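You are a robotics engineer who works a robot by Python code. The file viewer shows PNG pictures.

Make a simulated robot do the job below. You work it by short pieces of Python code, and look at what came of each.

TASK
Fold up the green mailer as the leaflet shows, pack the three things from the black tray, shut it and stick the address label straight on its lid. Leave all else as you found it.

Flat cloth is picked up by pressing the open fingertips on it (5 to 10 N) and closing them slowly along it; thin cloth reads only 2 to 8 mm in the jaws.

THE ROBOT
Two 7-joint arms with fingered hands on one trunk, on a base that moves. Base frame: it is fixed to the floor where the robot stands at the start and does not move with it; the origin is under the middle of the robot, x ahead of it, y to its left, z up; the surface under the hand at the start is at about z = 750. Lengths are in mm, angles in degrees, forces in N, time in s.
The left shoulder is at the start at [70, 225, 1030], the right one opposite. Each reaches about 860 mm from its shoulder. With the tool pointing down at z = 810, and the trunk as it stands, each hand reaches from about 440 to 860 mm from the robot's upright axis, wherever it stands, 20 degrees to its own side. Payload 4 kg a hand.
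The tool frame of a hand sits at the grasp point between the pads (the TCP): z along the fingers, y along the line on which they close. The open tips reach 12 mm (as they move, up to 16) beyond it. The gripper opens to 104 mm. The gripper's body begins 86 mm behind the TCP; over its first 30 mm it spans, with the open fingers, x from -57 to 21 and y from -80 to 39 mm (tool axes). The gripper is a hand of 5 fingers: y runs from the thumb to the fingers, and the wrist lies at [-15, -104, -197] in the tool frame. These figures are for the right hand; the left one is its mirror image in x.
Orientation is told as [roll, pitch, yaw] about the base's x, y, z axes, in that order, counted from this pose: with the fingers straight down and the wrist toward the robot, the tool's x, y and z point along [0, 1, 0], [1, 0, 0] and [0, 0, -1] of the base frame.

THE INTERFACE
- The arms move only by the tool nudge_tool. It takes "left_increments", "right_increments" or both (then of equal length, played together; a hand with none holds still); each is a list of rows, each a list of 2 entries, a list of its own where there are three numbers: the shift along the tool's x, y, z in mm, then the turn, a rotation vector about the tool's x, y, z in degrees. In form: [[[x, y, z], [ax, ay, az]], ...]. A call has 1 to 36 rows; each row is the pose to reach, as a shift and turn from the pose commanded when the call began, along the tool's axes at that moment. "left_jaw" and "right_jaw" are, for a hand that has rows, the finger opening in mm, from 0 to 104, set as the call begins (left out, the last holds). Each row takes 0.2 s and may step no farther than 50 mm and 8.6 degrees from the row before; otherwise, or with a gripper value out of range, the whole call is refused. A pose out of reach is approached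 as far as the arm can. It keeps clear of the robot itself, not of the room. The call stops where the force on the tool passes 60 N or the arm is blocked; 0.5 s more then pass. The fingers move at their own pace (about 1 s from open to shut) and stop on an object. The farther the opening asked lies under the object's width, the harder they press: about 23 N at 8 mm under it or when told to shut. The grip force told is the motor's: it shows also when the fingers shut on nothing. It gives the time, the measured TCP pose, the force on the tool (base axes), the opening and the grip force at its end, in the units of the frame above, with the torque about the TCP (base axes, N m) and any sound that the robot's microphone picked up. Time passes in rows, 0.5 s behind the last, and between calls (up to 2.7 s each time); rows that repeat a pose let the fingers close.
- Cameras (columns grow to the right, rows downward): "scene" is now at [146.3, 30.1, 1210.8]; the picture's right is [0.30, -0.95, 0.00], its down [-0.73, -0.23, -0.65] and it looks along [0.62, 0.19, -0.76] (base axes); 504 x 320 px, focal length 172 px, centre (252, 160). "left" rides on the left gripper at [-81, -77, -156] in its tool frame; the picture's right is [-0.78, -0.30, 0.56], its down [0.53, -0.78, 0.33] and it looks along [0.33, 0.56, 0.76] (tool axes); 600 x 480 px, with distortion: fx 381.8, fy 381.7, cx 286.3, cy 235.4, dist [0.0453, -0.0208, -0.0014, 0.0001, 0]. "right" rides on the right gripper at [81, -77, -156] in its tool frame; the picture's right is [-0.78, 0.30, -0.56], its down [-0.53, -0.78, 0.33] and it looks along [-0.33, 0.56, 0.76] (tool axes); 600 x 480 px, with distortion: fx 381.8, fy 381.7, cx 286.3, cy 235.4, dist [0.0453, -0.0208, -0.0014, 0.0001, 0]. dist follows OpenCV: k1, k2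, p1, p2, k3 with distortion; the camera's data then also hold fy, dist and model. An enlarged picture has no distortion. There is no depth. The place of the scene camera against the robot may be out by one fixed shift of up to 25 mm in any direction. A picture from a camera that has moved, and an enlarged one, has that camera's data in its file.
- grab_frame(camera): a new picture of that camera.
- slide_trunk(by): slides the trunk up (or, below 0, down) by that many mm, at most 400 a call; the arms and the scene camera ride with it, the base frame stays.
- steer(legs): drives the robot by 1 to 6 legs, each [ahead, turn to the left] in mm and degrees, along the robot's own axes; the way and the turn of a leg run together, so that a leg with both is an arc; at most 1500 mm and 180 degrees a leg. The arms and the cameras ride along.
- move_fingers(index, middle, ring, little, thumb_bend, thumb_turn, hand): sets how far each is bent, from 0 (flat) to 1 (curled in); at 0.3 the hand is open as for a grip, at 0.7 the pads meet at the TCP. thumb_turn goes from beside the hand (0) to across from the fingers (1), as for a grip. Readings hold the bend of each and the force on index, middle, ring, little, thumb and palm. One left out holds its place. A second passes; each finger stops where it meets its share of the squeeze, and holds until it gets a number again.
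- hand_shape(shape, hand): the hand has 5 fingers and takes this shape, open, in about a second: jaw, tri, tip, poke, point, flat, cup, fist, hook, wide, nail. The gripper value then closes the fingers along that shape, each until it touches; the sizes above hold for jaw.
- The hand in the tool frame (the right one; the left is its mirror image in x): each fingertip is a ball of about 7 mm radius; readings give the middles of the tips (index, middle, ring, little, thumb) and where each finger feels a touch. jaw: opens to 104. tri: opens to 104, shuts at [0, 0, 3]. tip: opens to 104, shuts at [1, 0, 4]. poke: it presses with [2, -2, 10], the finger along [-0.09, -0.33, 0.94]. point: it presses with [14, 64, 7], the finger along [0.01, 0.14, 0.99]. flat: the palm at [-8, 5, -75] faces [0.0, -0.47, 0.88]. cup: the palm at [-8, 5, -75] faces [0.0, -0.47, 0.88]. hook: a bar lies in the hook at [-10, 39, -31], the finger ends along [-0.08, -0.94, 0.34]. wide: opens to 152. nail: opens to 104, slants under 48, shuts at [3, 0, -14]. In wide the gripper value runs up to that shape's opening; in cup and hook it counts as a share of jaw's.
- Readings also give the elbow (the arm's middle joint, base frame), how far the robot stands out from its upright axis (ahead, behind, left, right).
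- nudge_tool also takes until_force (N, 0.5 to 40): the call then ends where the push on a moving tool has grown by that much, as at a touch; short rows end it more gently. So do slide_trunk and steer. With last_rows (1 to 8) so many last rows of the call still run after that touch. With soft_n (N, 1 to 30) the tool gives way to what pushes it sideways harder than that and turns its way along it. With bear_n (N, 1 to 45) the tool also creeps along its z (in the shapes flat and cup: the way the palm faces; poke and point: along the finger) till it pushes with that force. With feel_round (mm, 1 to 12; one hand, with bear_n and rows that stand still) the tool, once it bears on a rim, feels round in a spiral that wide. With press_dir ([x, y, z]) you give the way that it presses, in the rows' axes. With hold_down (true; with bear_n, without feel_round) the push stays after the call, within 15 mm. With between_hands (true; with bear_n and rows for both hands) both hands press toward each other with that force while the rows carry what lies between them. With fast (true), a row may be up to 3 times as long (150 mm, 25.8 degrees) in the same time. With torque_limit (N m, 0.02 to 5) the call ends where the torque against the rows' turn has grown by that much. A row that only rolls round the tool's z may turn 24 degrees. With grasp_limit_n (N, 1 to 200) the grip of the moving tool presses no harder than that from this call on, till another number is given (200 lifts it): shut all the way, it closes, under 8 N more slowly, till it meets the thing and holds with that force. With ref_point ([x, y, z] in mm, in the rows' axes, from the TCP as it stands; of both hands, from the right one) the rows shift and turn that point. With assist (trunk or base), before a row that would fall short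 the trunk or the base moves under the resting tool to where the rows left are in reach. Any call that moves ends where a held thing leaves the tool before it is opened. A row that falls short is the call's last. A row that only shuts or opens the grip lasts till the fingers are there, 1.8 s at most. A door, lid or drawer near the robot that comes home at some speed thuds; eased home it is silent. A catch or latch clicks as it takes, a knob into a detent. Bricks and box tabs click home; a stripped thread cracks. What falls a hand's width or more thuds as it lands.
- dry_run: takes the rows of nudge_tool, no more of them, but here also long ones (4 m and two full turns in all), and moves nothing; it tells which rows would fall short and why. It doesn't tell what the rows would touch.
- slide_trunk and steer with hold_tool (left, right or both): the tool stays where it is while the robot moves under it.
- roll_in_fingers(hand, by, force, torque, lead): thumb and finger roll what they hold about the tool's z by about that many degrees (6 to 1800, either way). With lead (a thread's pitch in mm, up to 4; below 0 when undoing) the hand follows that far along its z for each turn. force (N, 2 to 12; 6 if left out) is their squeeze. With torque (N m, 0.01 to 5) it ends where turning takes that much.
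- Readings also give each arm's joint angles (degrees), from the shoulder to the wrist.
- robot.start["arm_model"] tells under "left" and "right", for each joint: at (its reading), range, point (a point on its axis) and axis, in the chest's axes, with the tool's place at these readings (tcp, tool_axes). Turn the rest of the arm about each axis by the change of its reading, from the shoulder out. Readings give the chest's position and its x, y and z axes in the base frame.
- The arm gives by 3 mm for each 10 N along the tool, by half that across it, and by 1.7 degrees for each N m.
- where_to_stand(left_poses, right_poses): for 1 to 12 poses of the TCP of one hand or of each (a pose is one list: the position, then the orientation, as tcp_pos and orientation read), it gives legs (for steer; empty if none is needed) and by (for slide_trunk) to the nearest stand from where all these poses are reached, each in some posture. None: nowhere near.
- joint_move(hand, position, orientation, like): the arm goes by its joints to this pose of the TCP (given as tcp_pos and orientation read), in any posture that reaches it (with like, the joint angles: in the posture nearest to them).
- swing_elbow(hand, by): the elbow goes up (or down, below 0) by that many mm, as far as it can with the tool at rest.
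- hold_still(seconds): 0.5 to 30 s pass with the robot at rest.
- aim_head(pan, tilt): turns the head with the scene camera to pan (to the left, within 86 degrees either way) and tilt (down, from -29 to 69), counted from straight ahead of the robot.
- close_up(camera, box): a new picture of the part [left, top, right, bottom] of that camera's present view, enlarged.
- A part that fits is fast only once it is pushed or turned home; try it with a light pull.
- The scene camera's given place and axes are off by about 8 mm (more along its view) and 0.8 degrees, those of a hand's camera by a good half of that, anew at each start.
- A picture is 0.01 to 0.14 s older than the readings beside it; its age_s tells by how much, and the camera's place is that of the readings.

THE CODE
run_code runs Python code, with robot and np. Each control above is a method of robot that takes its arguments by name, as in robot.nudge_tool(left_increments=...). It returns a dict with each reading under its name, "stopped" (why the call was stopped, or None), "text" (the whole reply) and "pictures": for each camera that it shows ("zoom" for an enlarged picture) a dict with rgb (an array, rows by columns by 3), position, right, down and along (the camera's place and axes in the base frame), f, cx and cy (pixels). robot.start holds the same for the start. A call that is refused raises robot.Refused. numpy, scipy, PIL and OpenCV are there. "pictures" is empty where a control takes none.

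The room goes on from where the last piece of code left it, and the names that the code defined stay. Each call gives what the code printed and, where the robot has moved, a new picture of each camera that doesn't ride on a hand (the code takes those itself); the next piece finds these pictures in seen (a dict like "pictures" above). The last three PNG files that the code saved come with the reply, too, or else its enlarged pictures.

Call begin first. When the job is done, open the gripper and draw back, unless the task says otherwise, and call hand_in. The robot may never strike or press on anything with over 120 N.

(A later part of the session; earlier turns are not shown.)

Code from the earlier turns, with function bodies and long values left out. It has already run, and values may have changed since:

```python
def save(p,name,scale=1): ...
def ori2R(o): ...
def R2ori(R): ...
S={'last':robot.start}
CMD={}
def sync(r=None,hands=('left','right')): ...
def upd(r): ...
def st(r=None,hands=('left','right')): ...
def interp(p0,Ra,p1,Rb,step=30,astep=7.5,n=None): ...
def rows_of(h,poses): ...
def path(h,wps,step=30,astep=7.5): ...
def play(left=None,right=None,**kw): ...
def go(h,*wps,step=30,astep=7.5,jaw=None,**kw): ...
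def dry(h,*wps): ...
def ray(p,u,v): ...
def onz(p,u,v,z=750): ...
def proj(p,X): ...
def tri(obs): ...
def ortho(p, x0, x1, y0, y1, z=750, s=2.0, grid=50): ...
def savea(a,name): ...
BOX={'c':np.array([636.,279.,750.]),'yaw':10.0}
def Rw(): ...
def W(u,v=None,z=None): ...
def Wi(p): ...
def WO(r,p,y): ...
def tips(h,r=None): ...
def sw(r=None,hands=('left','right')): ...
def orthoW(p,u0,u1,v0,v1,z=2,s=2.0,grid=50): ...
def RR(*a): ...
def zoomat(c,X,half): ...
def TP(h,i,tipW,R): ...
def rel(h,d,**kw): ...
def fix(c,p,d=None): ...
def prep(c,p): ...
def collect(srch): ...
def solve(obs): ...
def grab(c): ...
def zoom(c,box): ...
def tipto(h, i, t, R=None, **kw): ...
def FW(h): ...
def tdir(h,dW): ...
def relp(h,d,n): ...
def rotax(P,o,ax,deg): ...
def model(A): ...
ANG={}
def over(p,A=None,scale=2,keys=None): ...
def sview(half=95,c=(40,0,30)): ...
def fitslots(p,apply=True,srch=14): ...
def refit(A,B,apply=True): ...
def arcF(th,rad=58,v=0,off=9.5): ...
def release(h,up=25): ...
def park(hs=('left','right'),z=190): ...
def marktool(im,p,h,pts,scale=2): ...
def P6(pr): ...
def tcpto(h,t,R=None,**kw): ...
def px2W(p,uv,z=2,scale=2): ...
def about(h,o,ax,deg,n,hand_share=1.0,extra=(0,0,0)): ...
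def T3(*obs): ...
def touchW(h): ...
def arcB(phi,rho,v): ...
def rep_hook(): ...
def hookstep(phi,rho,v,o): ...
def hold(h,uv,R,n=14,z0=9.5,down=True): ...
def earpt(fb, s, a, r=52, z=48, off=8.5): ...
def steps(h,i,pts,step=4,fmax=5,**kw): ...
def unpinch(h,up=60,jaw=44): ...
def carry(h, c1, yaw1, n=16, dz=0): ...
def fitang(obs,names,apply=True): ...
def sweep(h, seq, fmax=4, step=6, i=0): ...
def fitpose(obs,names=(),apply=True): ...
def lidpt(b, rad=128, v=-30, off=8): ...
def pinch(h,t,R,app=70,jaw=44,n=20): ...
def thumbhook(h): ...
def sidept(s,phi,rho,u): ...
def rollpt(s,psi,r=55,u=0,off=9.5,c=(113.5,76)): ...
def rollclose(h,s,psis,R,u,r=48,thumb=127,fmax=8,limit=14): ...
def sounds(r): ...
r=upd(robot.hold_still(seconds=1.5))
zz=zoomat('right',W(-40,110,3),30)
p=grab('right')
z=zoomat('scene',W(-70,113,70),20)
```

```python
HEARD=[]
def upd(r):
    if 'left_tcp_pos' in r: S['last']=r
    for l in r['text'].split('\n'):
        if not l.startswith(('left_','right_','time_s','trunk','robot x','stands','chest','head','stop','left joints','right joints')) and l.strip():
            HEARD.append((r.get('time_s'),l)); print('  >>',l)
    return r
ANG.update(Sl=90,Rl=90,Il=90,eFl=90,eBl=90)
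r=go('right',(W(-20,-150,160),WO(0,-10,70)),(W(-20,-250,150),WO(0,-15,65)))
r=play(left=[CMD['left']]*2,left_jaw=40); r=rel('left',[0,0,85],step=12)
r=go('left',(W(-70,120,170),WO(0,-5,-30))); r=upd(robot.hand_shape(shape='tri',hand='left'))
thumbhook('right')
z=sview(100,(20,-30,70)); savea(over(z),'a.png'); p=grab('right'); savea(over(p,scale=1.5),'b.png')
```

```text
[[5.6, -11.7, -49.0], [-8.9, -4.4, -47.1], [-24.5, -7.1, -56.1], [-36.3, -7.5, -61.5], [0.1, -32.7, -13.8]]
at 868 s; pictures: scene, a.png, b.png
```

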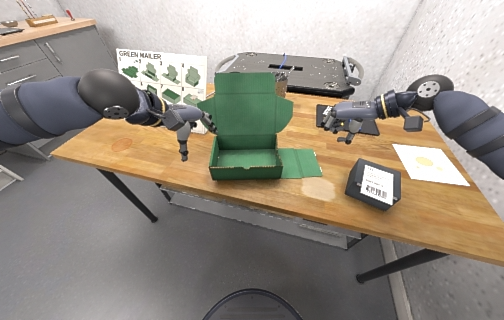

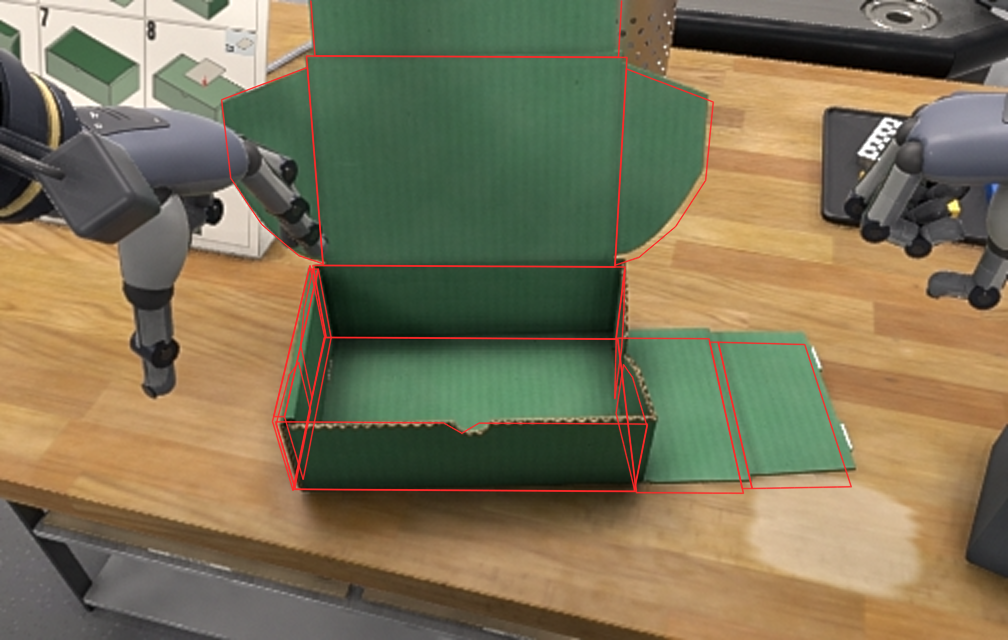

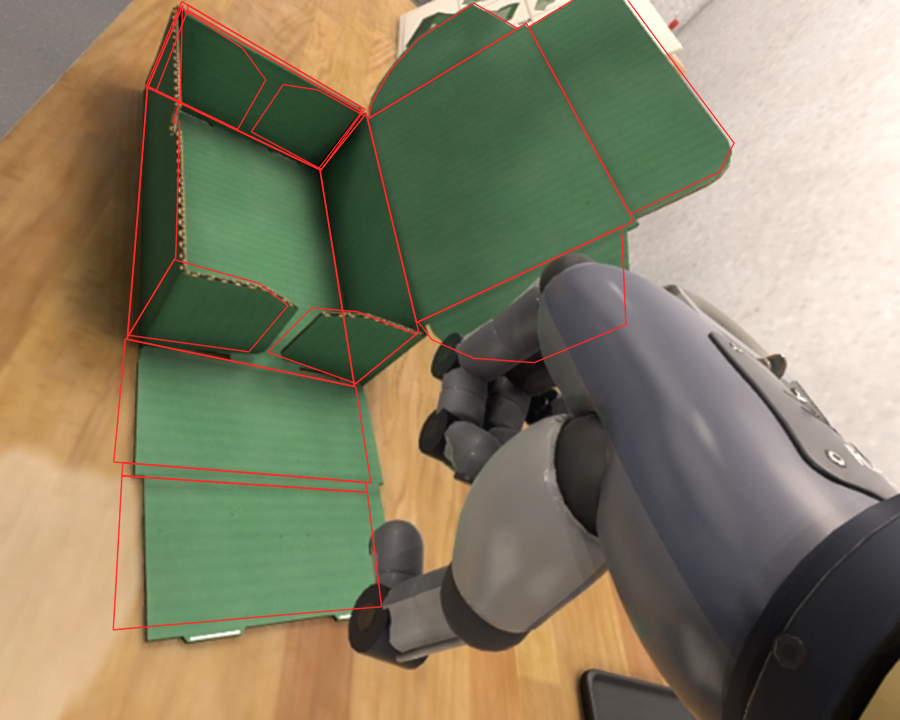

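```python
fitpose([(z,2,'Ir',1,(855,468)),(z,2,'Ir',2,(803,333)),(z,2,'F',1,(655,418)),(z,2,'F',5,(285,425)),(z,2,'wr',4,(709,94)),(z,2,'wl',4,(222,101)),(z,2,'B',1,(625,259)),(p,1.5,'Ir',1,(147,640)),(p,1.5,'Sr',2,(383,484)),(p,1.5,'F',1,(183,270))],['F','B','lid'])
Rf=WO(0,-5,0)
pinch('left',[-76,35,52],Rf)
carry('left',(630,364),10,10)
P0=CMD['left']
r=play(left=about('left',[75,0,0],[0,1,0],15,10)); sw()
r=upd(robot.hold_still(seconds=0.5))
z=sview(100,(20,-90,70)); savea(over(z),'a.png'); p=grab('right'); savea(over(p,scale=1.5),'b.png')
```

```text
d [ 5.2 -3.2  1.9] {'F': 86.4, 'B': 87.7, 'lid': -23.5} res [-1.  2. -1. -1.  1.  1. -1.  1. -0. -0. -1. -1.  0.  1. -0.  1.  1.  1.  1. -1.] {'c': array([632.2, 345.1, 750. ]), 'yaw': np.float64(6.472564982082223)}
open forces [0.0, 0.0, 0.0, 0.1, 0.0, 0.0] [-75.   34.   54.2]
left W [-75.4  35.3  51.3] ori [ 0.1 -4.9  0.3] F [ 0.4  0.5 -1. ] w 0.1 ff [10.4, 9.5, 0.0, 0.1, 20.0, 0.0] J [87, 28, -101, 116, 40, -83, 97]
  > left_touch: [[-9.9, 2.3, 4.6], [8.9, 2.1, 3.9], -, -, [0.1, -1.2, 3.0]]
left W [-57.   34.8  88.8] ori [-0.   9.7  0.1] F [ 0.2 -0.  -0.3] w 0.1 ff [11.9, 8.6, 0.1, 0.0, 20.4, 0.0] J [90, 29, -93, 106, 62, -84, 83]
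right W [ -48.5 -261.7  147.2] ori [ -0.1 -15.1  59.5] F [ 0.4  0.1 -0.1] w 25.5 ff [0.0, 0.0, 0.1, 0.0, 0.0, 0.1] J [65, 60, -56, 94, 110, -60, -41]
  > left_touch: [[-10.4, 0.5, 3.2], [8.7, 2.7, 3.3], -, -, [-1.1, -1.9, 3.1]]
at 884 s; pictures: scene, a.png, b.png
```

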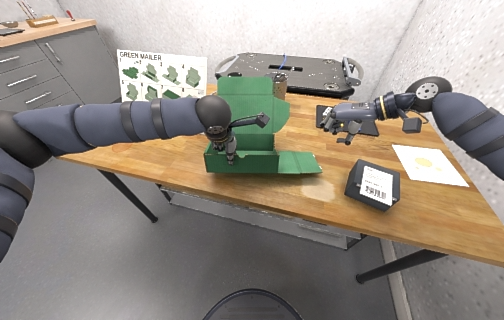

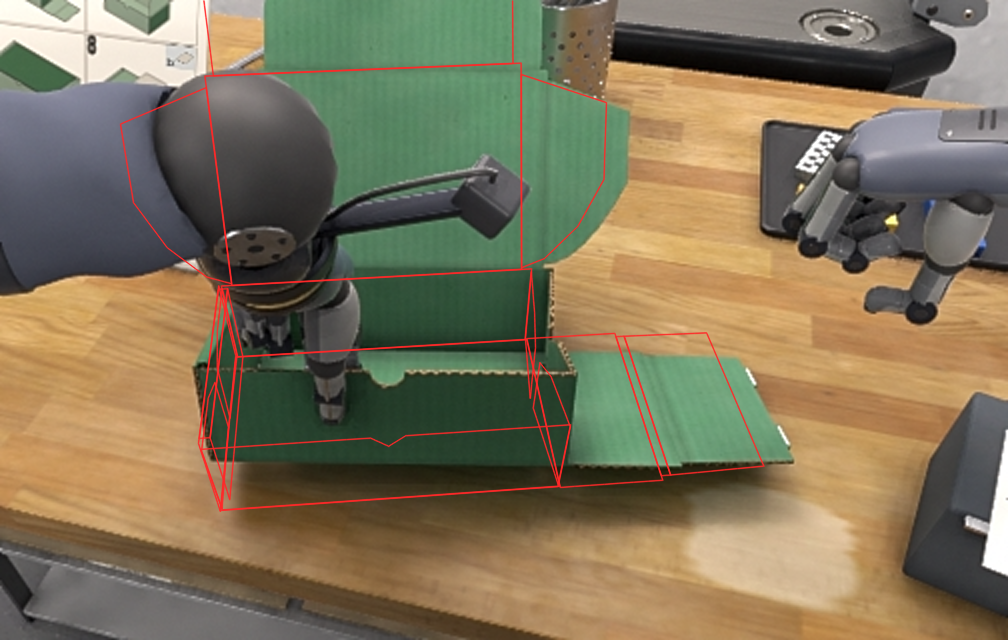

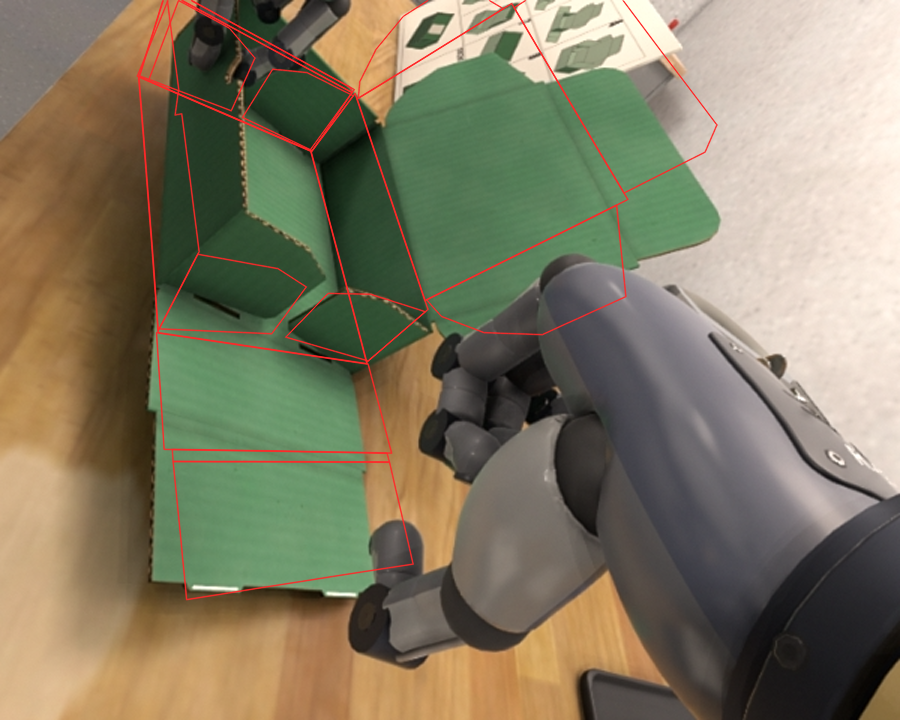

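```python
c1=T3((z,(793,462),2),(p,(153,581),1.5)); c2=T3((z,(751,377),2),(p,(343,594),1.5)); c3=T3((z,(784,436),2),(p,(215,589),1.5)); print(c1,c2,c3)
print('disp',px2W(z,(904,570),0),Wi([641,-35,750]))
Rs=WO(0,-22,62)
dry('right',TP('right',4,[-50,-298,70],Rs),TP('right',4,[-50,-298,13],Rs))
```

```text
(array([ -96.1, -263.4,   40.6]), [0.0, 0.0]) (array([   5.4, -276.4,   14.8]), [0.3, 0.3]) (array([ -69.9, -268.6,   35.2]), [0.2, 0.2])
disp [-158.4 -326.7    0. ] [ -58.5 -394.8    0. ]
every row is in reach
right fingertips at the last pose, as now bent (base frame): [[629.0, 69.0, 802.0], [645.0, 72.0, 803.0], [659.0, 61.0, 810.0], [669.0, 55.0, 815.0], [632.0, 62.0, 762.0]]
at 884 s; pictures: scene
```

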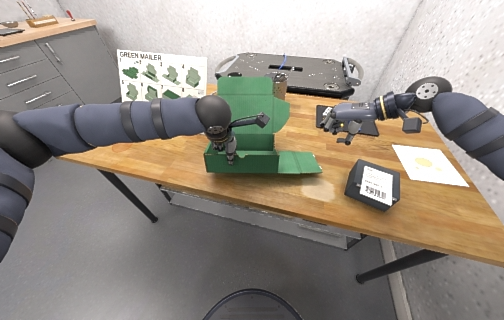

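```python
r=go('right',TP('right',4,[-42,-294,90],Rs)); r=tipto('right',4,[-42,-294,50],step=10)
r=rel('right',[0,0,-37],step=5,until_force=3); print(tips('right'),r['right_finger forces'])
ok=sweep('right',[([-42,v,12.5],Rs) for v in (-280,-270,-262,-256)],i=4,fmax=0.8,step=4)
if ok:
    r=play(left=about('left',[75,0,0],[0,1,0],-15,10)); r=rel('left',[0,0,-3],step=1); sw()
z=sview(100,(20,-90,70)); savea(over(z),'a.png'); p=grab('right'); savea(over(p,scale=1.5),'b.png')
```

```text
[[ -44.2 -285.2   52.7]
 [ -27.9 -285.5   53.7]
 [ -17.  -298.1   61.1]
 [  -7.7 -305.7   65.9]
 [ -42.4 -293.4   12.2]] [0.0, 0.1, 0.0, 0.0, 0.1, 0.0]
[ -43.  -280.5   11.2] [-1.  -0.5  0.7] [0.0, 0.0, 0.0, 0.0, 0.0, 0.0]
[ -40.4 -269.6   13. ] [-1.   0.2  0.5] [0.1, 0.1, 0.0, 0.0, 0.0, 0.0]
[ -44.  -262.    12.1] [-0.6  0.7 -0.2] [0.0, 0.1, 0.0, 0.0, 0.0, 0.1]
[ -41.3 -255.6   11.5] [ 0.4 -0.7 -0.7] [0.0, 0.0, 0.1, 0.0, 0.7, 0.1]
left W [-75.8  34.9  50.9] ori [ 0.1 -5.1 -0.2] F [-0.4  1.3  4.7] w 0.1 ff [10.1, 9.7, 0.0, 0.0, 20.5, 0.0] J [86, 30, -101, 117, 39, -85, 99]
right W [ -24.7 -224.1   11.2] ori [ -0.1 -22.   61.8] F [-0.6  0.1 -0.5] w 25.9 ff [0.0, 0.1, 0.0, 0.0, 0.6, 0.1] J [48, 50, -54, 83, 114, -48, -62]
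  > left_touch: [[-7.6, 1.0, 4.2], [8.7, 2.3, 2.7], -, -, [0.2, -1.2, 2.3]]
  > right_touch: [-, -, -, -, [1.4, -28.7, -19.6]]
at 895 s; pictures: scene, a.png, b.png
```

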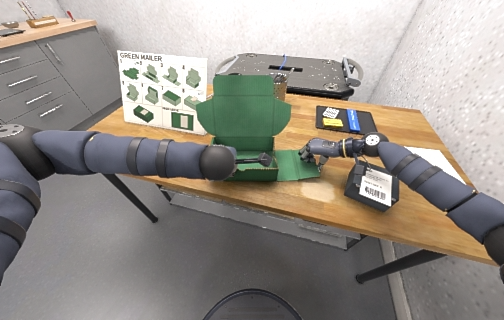

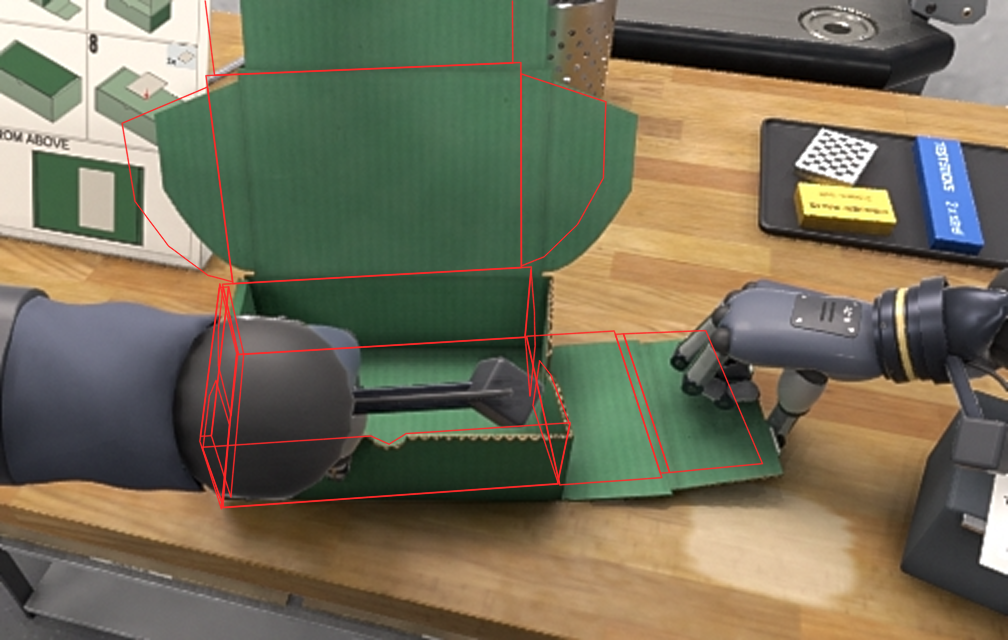

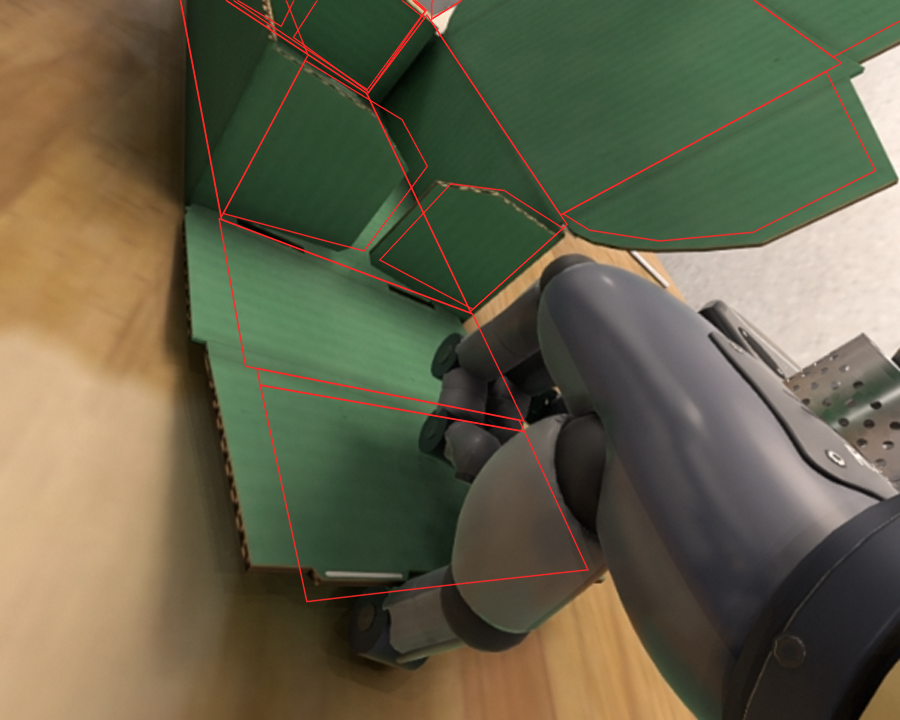

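```python
fitpose([(z,2,'F',1,(571,436)),(z,2,'F',0,(562,499)),(z,2,'wr',4,(637,115)),(z,2,'wl',4,(155,113)),(z,2,'B',1,(552,273)),(z,2,'B',2,(244,275)),(p,1.5,'Sr',0,(187,208)),(p,1.5,'B',1,(564,229))],['F','B','lid'])
print(tips('right')[4]); Rs=WO(0,-22,65)
ok=sweep('right',[(sidept(-1,a,rho,u),Rs) for a,rho,u in ((12,135,-28),(22,134,-28),(34,133,-28),(46,132,-28),(58,132,-28),(70,132,-28),(80,131,-28),(89,131,-28))]+[(rollpt(-1,18,u=-28),WO(0,-20,66)),(rollpt(-1,32,u=-28),WO(0,-16,68))],i=4,fmax=3.5)
r=upd(robot.hold_still(seconds=3))
A=dict(ANG,Sr=90,Rr=20,Ir=15)
z=sview(90,(20,-70,70)); savea(over(z,A),'a.png'); p=grab('right'); savea(over(p,A,scale=1.5,keys=['Sr','Rr','Ir','F']),'b.png'); sw()
```

```text
d [-0.5 -7.6 -5.3] {'F': 87.1, 'B': 88.6, 'lid': -25.6} res [ 2. -0. -2. -2. -1. -1. -1. -1.  0.  4. -1.  1.  0. -2. -0.  4.] {'c': array([629.5, 356.4, 750. ]), 'yaw': np.float64(4.743048745914652)}
[ -16.9 -250.5   11.7]
[ -27.5 -249.1   30.3] [-0.  -0.6 -0.9] [0.0, 0.0, 0.1, 0.1, 0.8, 0.1]
[ -28.6 -241.1   52.2] [ 0.2 -0.  -1.3] [0.0, 0.0, 0.1, 0.0, 0.8, 0.1]
[ -30.3 -227.9   75.3] [-0.5  0.4 -0.9] [0.0, 0.0, 0.0, 0.0, 1.0, 0.0]
[ -27.9 -207.3   96. ] [ 0.6 -0.2 -1.1] [0.1, 0.0, 0.0, 0.0, 1.0, 0.0]
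[ -28.6 -186.9  113.3] [-0.3 -0.8 -0.7] [0.0, 0.0, 0.0, 0.0, 1.0, 0.1]
[ -28.6 -161.6  124.8] [-0.  -0.3 -0.9] [0.0, 0.0, 0.0, 0.0, 0.9, 0.0]
[ -26.2 -139.5  131.5] [-0.3 -0.7 -0.4] [0.0, 0.0, 0.1, 0.1, 0.9, 0.0]
[ -27.5 -119.8  130.7] [ 0.8  0.  -0.4] [0.0, 0.1, 0.1, 0.0, 0.7, 0.0]
[ -27.9 -105.   131.6] [ 0.2 -1.   1.1] [0.0, 0.0, 0.0, 0.1, 1.4, 0.0]
[-29.  -92.  126.8] [ 0.6 -2.4 -0.4] [0.1, 0.0, 0.0, 0.1, 2.1, 0.0]
left W [-78.2  35.3  49.5] ori [ 0.1 -5.1  5.1] F [-0.9  2.9  4.6] w 0.1 ff [9.5, 9.9, 0.0, 0.1, 19.8, 0.1] J [86, 30, -101, 118, 39, -85, 99]
right W [-15.5 -59.6 124.3] ori [ -0.  -16.   68.1] F [ 1.1 -1.1  1.1] w 26.0 ff [0.0, 0.1, 0.1, 0.1, 1.5, 0.0] J [70, 38, -67, 95, 90, -51, -20]
  > left_touch: [[-6.7, 0.6, 4.7], [8.5, 1.5, 3.2], -, -, [0.4, -1.2, 3.2]]
  > right_touch: [-, -, -, -, [5.6, -27.7, -6.2]]
at 911 s; pictures: scene, a.png, b.png
```

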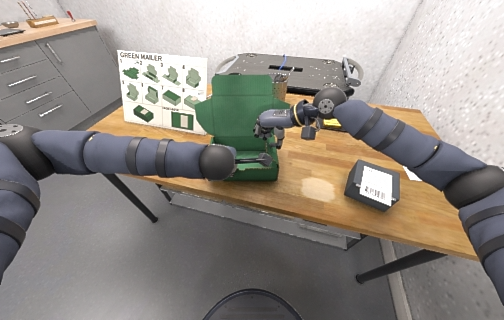

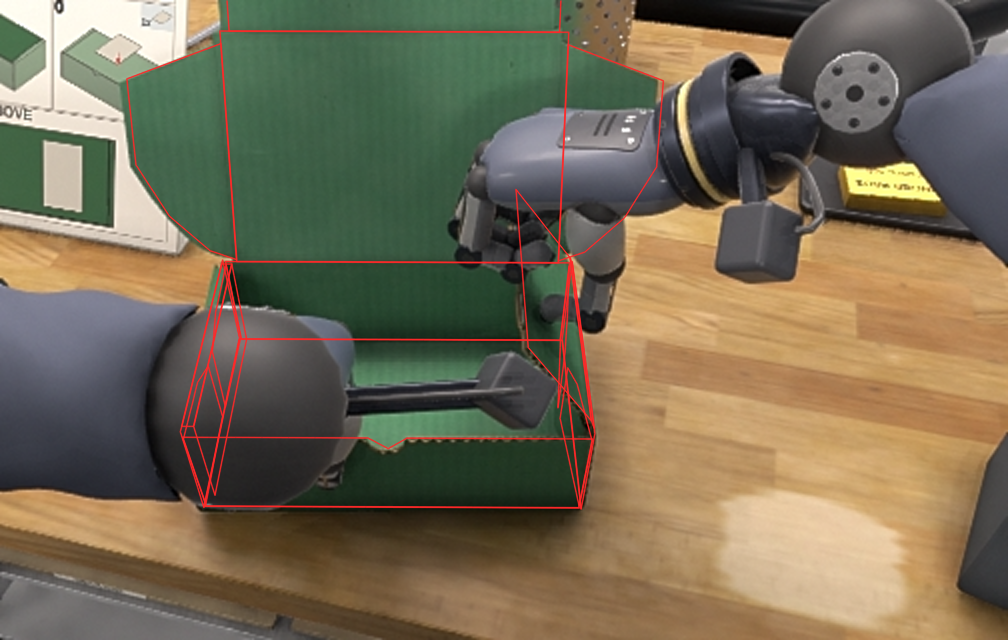

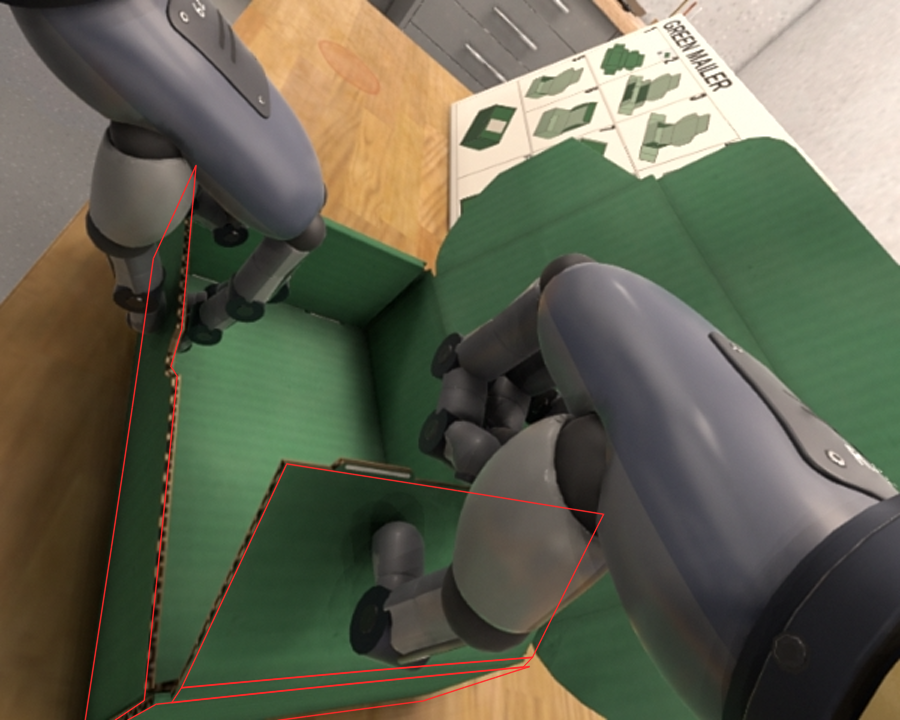

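```python
r=go('right',TP('right',4,[-28,-125,134],Rs),TP('right',4,[-28,-175,132],Rs),TP('right',4,[-28,-215,130],Rs),TP('right',4,[-28,-240,170],Rs),step=10); print(r['right_finger forces'])
r=upd(robot.hand_shape(shape='jaw',hand='right'))
Rr=WO(0,0,90)
r=go('right',(W(-28,-240,175),Rr),jaw=56); r=upd(robot.hold_still(seconds=0.5))
A=dict(ANG,Sr=62,Rr=8,Ir=4)
z=sview(90,(20,-100,70)); savea(over(z,A),'a.png'); p=grab('right'); savea(over(p,A,scale=1.5,keys=['Sr','Rr','Ir','F']),'b.png'); sw()
dry('right',TP('right',1,[-17,-200,120],Rr),TP('right',1,[-17,-100,132],Rr),TP('right',1,[-17,-60,75],Rr),(W(-28,-113,25),Rr))
```

```text
[0.1, 0.1, 0.0, 0.0, 0.0, 0.0]
left W [-78.2  34.7  50. ] ori [ 0.1 -5.1  5. ] F [-0.1 -0.5  3.7] w 0.1 ff [9.8, 10.6, 0.1, 0.0, 20.2, 0.0] J [86, 30, -101, 117, 39, -85, 99]
right W [ -28.2 -239.3  173. ] ori [ 0.1 -0.1 90. ] F [-0.1  0.   0.1] w 55.6 ff [0.0, 0.0, 0.0, 0.0, 0.1, 0.0] J [78, 46, -61, 80, 109, -88, -54]
  > left_touch: [[-7.5, 0.8, 2.4], [11.9, 3.8, 3.3], -, -, [0.9, 0.1, 2.4]]
every row is in reach
right fingertips at the last pose, as now bent (base frame): [[602.0, 276.0, 769.0], [619.0, 277.0, 770.0], [635.0, 279.0, 773.0], [650.0, 282.0, 785.0], [614.0, 205.0, 770.0]]
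at 919 s; pictures: scene, a.png, b.png
```

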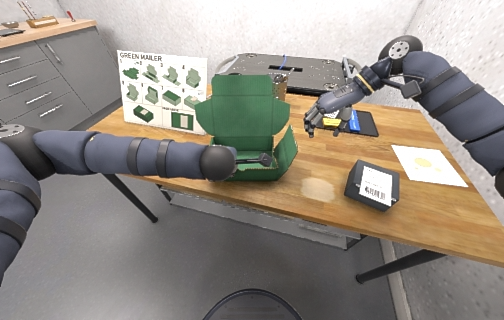

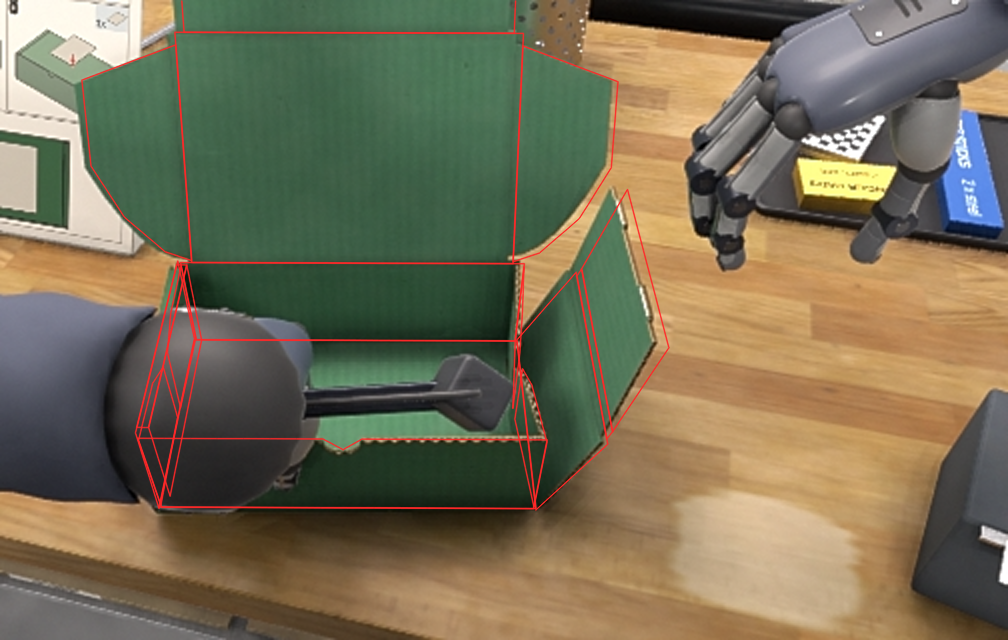

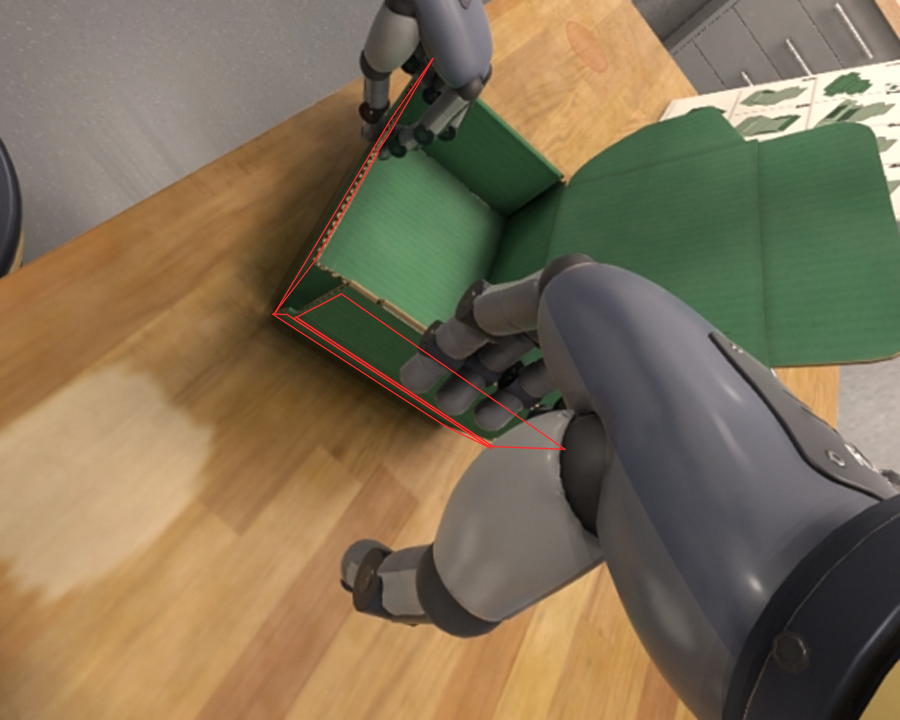

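```python
BOX['c']=W(0,1.2,0)
r=tipto('right',1,[-17,-192,125],step=12); print(r['right_finger forces'])
seq=[([-17,-170,126],Rr),([-17,-153,129],Rr),([-17,-139,130],Rr),([-17,-124,131],Rr)]+[(rollpt(-1,a,r=54,u=-17),Rr) for a in (15,32,48,62,76,90,103)]
ok=sweep('right',seq,i=1,fmax=5)
if ok: ok=rollclose('right',-1,[116,128,140,151,160],Rr,-28,r=55,thumb=128)
A=dict(ANG,Sr=90,Rr=88,Ir=72)
z=sview(60,(0,-90,50)); savea(over(z,A,keys=['Ir','Sr','Rr']),'c.png'); p=grab('right'); savea(over(p,A,scale=1.5,keys=['Ir','Sr','Rr']),'a.png'); sw()
```

```text
[0.0, 0.0, 0.0, 0.0, 0.0, 0.0]
[ -18.7 -169.   126.4] [0.4 1.  0.9] [0.0, 0.2, 0.0, 0.0, 0.0, 0.0]
[ -16.5 -152.5  127. ] [-0.1  0.4  0.9] [0.0, 0.4, 0.0, 0.0, 0.1, 0.0]
[ -17.3 -138.5  130.1] [0.4 0.3 0.3] [0.0, 0.4, 0.1, 0.0, 0.0, 0.0]
[ -16.  -124.5  127.9] [ 0.1 -0.7 -0.4] [0.0, 0.3, 0.0, 0.0, 0.0, 0.0]
[ -17.3 -109.5  130.5] [-0.2 -1.2 -0.4] [0.0, 0.5, 0.0, 0.0, 0.0, 0.1]
[-19.1 -91.2 126.1] [ 0.  -1.1  1. ] [0.0, 1.1, 0.0, 0.1, 0.0, 0.0]
[-15.  -80.  118.2] [ 0.  -2.1  0.9] [0.0, 1.6, 0.0, 0.1, 0.0, 0.0]
[-18.1 -69.6 110.6] [-0.4 -2.3  1.8] [1.6, 0.5, 0.0, 0.1, 0.1, 0.1]
[-16.2 -64.1  96.5] [-0.2  0.   2.7] [2.0, 0.0, 0.1, 0.0, 0.0, 0.0]
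[-18.4 -59.1  85.7] [ 0.1 -0.7  2.3] [0.6, 1.3, 0.1, 0.0, 0.0, 0.1]
[-17.5 -58.1  73.4] [-0.5  0.2  2.2] [0.1, 1.8, 0.0, 0.1, 0.0, 0.0]
116 w 56/55 [-16.1 -57.4  57.6] [ -27.5 -128.8   59.5] [-0.   1.2  1.4] [0.1, 1.3, 0.1, 0.0, 0.0, 0.0] []
128 w 51/50 [-16.9 -63.7  48.7] [ -27.4 -128.4   48.2] [ 0.8 -0.8  1.5] [0.3, 1.1, 0.0, 0.1, 0.2, 0.0] []
140 w 45/40 [-18.1 -72.4  41.9] [ -28.9 -127.    41. ] [-0.9 -1.7  3.1] [0.9, 0.9, 0.5, 0.1, 2.8, 0.0] []
151 w 37/37 [-17.9 -75.7  31. ] [ -28.7 -126.1   31.8] [-1.1  0.9  2.3] [0.7, 0.2, 1.3, 0.1, 0.9, 0.0] []
160 w 30/28 [-17.  -86.9  27.7] [ -27.6 -124.1   28.6] [ 0.8 -2.   3.3] [1.5, 0.8, 0.0, 0.0, 4.5, 0.0] []
left W [-77.8  32.6  49.8] ori [ 0.1 -5.1  5.3] F [ 0.1 -0.6  3.7] w 0.1 ff [11.4, 8.7, 0.1, 0.1, 20.3, 0.0] J [86, 30, -101, 117, 39, -85, 99]
right W [ -27.8 -106.4   30.4] ori [ 0.1  0.  89.9] F [ 0.8 -2.   3.3] w 28.0 ff [1.5, 0.8, 0.0, 0.0, 4.5, 0.0] J [68, 32, -70, 80, 97, -69, -50]
  > left_touch: [[-7.2, 1.1, 4.1], [9.6, 3.0, 3.2], -, -, [-0.8, -1.7, 2.5]]
  > right_touch: [[6.6, 14.6, 5.2], [-10.9, 14.3, 5.0], -, -, [-0.1, -13.0, 1.4]]
at 939 s; pictures: scene, c.png, a.png
```

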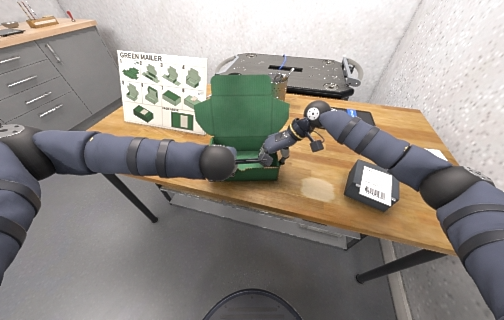

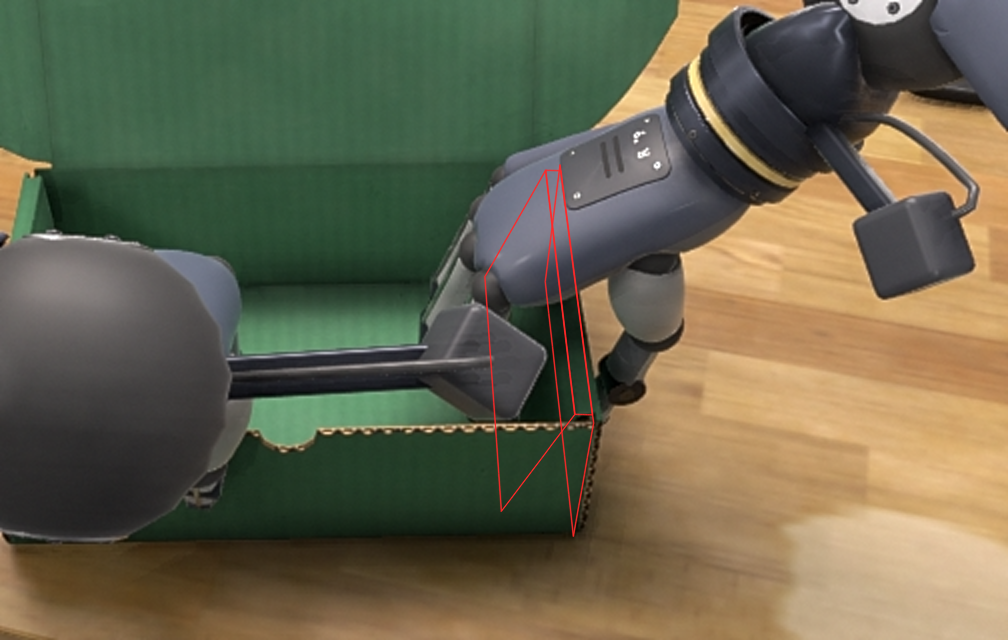

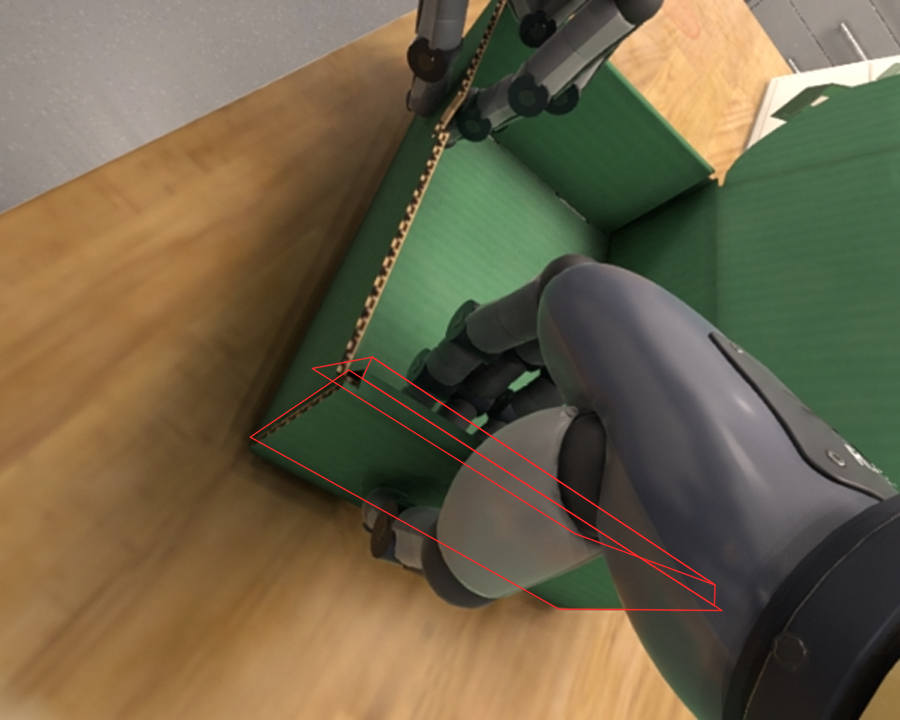

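```python
r=play(right=relp('right',[0,-3,0.5],4),right_jaw=20,grasp_limit_n=25); print(r['right_gripper_width'],FW('right'),r['right_finger forces'])
r=play(right=relp('right',[0,-2.5,1],4)+[relp('right',[0,-2.5,1],1)[0]]*4,right_jaw=0,grasp_limit_n=30); print(r['right_gripper_width'],FW('right'),r['right_finger forces'])
for i in range(6):
    if r['right_gripper_width']<11.5: break
    r=upd(robot.hold_still(seconds=2)); print(r['right_gripper_width'],FW('right'),r['right_finger forces'])
sw(); print(tips('right'),HEARD)
zz=zoomat('left',W(-20,-108,8),90); save(zz,'b.png',1.5)
```

```text
21.6 [-0.5  0.8  3.8] [5.5, 3.6, 0.8, 0.0, 7.9, 0.1]
19.3 [-1.2  2.4 -1.2] [10.2, 6.7, 2.0, 1.0, 17.5, 0.0]
16.4 [-1.8 -0.7  1.3] [8.2, 4.5, 2.4, 0.6, 16.4, 0.0]
12.4 [-0.3 -2.8  0.4] [8.2, 4.3, 1.1, 1.4, 16.9, 0.0]
8.9 [-0.7 -2.  -0.4] [8.4, 4.4, 0.1, 2.1, 17.4, 0.0]
left W [-76.8  35.4  48.6] ori [ 0.2 -5.   5.5] F [-0.3  1.7  3.4] w 0.1 ff [12.5, 8.7, 0.0, 0.1, 21.1, 0.0] J [86, 30, -101, 117, 39, -85, 99]
right W [ -26.6 -112.7   29.5] ori [ 0.   0.1 90. ] F [-0.7 -2.  -0.4] w 8.9 ff [8.4, 4.4, 0.1, 2.1, 17.4, 0.0] J [67, 33, -69, 80, 98, -69, -51]
  > left_touch: [[-6.2, 1.2, 3.3], [10.6, 2.2, 3.0], -, -, [2.2, -1.7, 3.1]]
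  > right_touch: [[5.8, 4.4, 2.7], [-11.8, 5.7, 3.4], -, [-43.0, 7.0, -13.3], [0.1, -4.3, 1.8]]
[[ -32.8 -102.6   26.4]
 [ -15.9 -101.3   26.9]
 [   0.1  -99.3   30.1]
 [  15.5 -101.4   43. ]
 [ -26.3 -121.2   27.5]] []
at 949 s; pictures: scene, b.png
```

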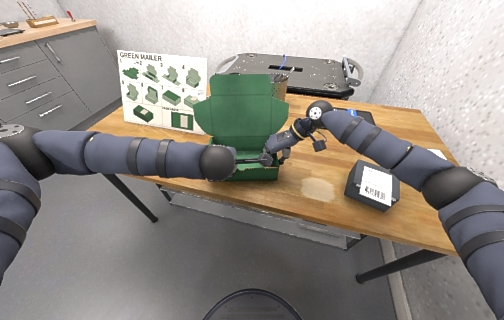

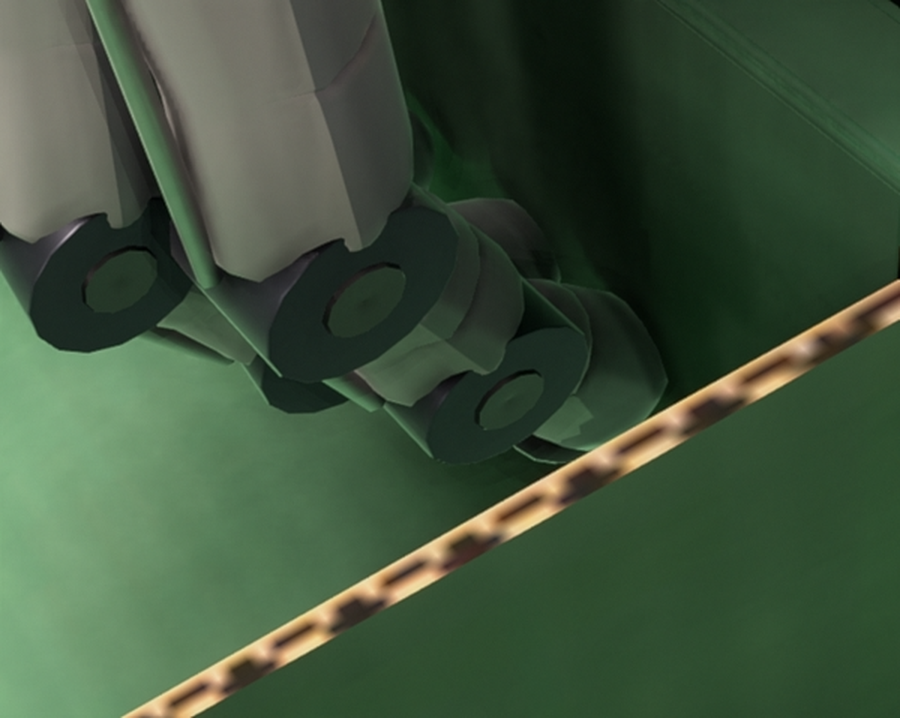

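```python
ANG.update(Sr=90,Rr=90,Ir=90,eFr=90,eBr=90)
p=sview(80,(0,0,40)); save(p,'a.png')
pr=grab('right'); save(pr,'b.png',1.5)
pl=grab('left'); save(pl,'c.png',1.5)
print(ANG, BOX)
```

```text
{'F': 87.11694819768292, 'B': 88.55638255568113, 'lid': -25.6225401589684, 'eFl': 90, 'eBl': 90, 'eBr': 90, 'eFr': 90, 'Sl': 90, 'Rl': 90, 'Il': 90, 'Sr': 90, 'Rr': 90, 'Ir': 90} {'c': array([629.4, 357.6, 750. ]), 'yaw': np.float64(4.743048745914652)}
at 949 s; pictures: a.png, b.png, c.png
```

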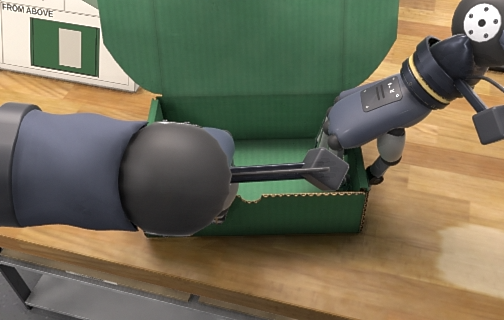

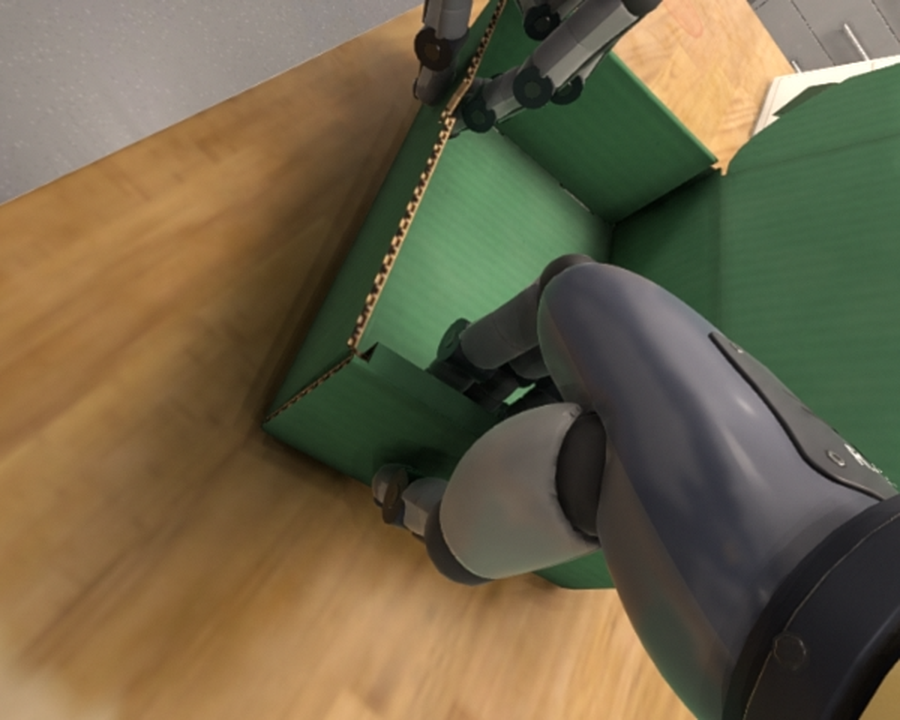

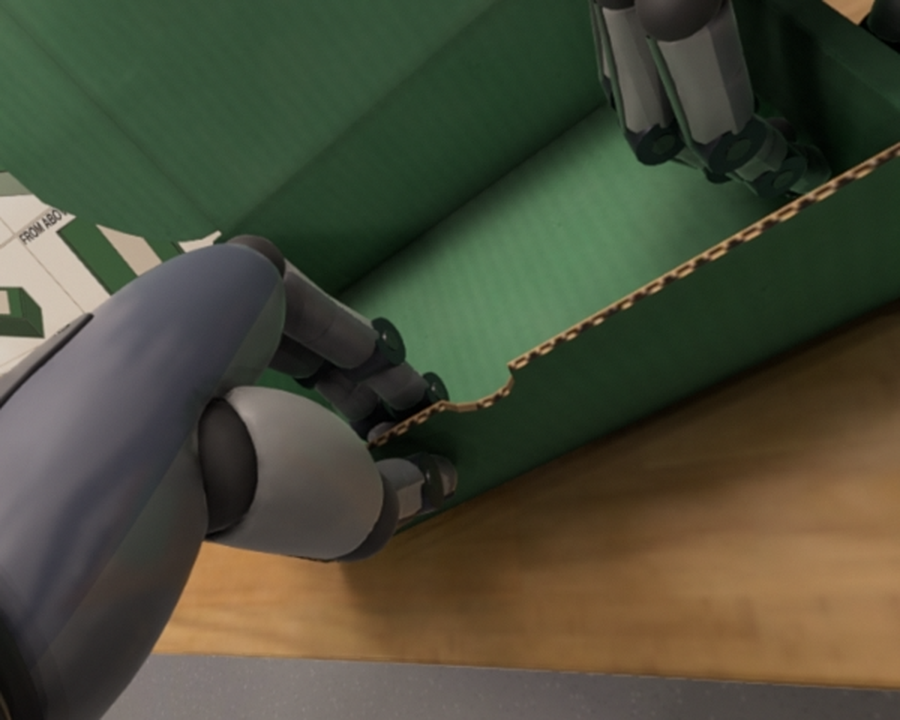

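```python
sync()
for k in range(3):
    r=play(right=relp('right',[0,0,-1.2],2)+[relp('right',[0,0,-1.2],2)[-1]]*2)
    print(Wi(r['right_tcp_pos']),FW('right'),r['right_gripper_width'],r['right_finger forces'])
    if r['right_force'][2]>8: break
r=rel('right',[0,0,1.2*(k+1)])
for j in (12,16,22,30,40):
    r=play(right=[CMD['right']]*3,right_jaw=j)
    print(j,r['right_gripper_width'],r['right_finger forces'],FW('right'))
print(HEARD)
```

```text
[ -26.9 -112.7   29.1] [ 0.2 -3.5  0. ] 9.0 [8.5, 4.4, 0.0, 1.8, 17.9, 0.0]
  >> heard: click, click
[ -28.1 -113.8   29.6] [ 0.7 -3.5  0.5] 9.0 [8.7, 4.4, 0.0, 1.8, 18.2, 0.0]
[ -28.  -113.6   29.3] [-1.6 -3.5  5.1] 8.9 [8.8, 4.4, 0.0, 2.4, 19.1, 0.1]
  >> heard: click, click, click, click
12 12.7 [0.1, 0.0, 0.5, 0.0, 1.5, 0.0] [ 0.2 -0.9  0.7]
16 16.9 [0.0, 0.0, 0.0, 0.0, 0.4, 0.0] [ 0.1 -0.7 -0.5]
22 22.5 [0.1, 0.0, 0.0, 0.1, 0.0, 0.1] [ 0.7 -0.2 -0.5]
30 30.9 [0.0, 0.0, 0.0, 0.0, 0.0, 0.0] [ 0.7 -0.8  0.2]
40 40.0 [0.1, 0.0, 0.1, 0.0, 0.0, 0.0] [0.4 0.1 0.6]
[(951.0, 'heard: click, click'), (953.5, 'heard: click, click, click, click')]
at 957 s; pictures: scene
```

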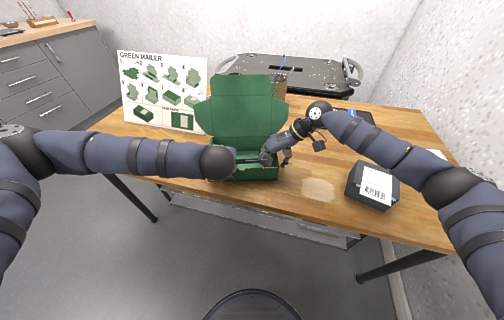

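```python
sync(hands=('right',))
r=rel('right',[0,0,75],step=10)
print(Wi(r['right_tcp_pos']),FW('right'))
pl=grab('left'); save(pl,'c.png',1.5)
z=zoomat('left',W(0,-109,20),130); save(z,'a.png',1.5)
z2=zoomat('right',W(0,109,20),110); save(z2,'b.png',1.5)
```

```text
[ -27.5 -110.8  105.4] [-0.6  1.6  0.6]
at 960 s; pictures: scene, c.png, a.png, b.png
```

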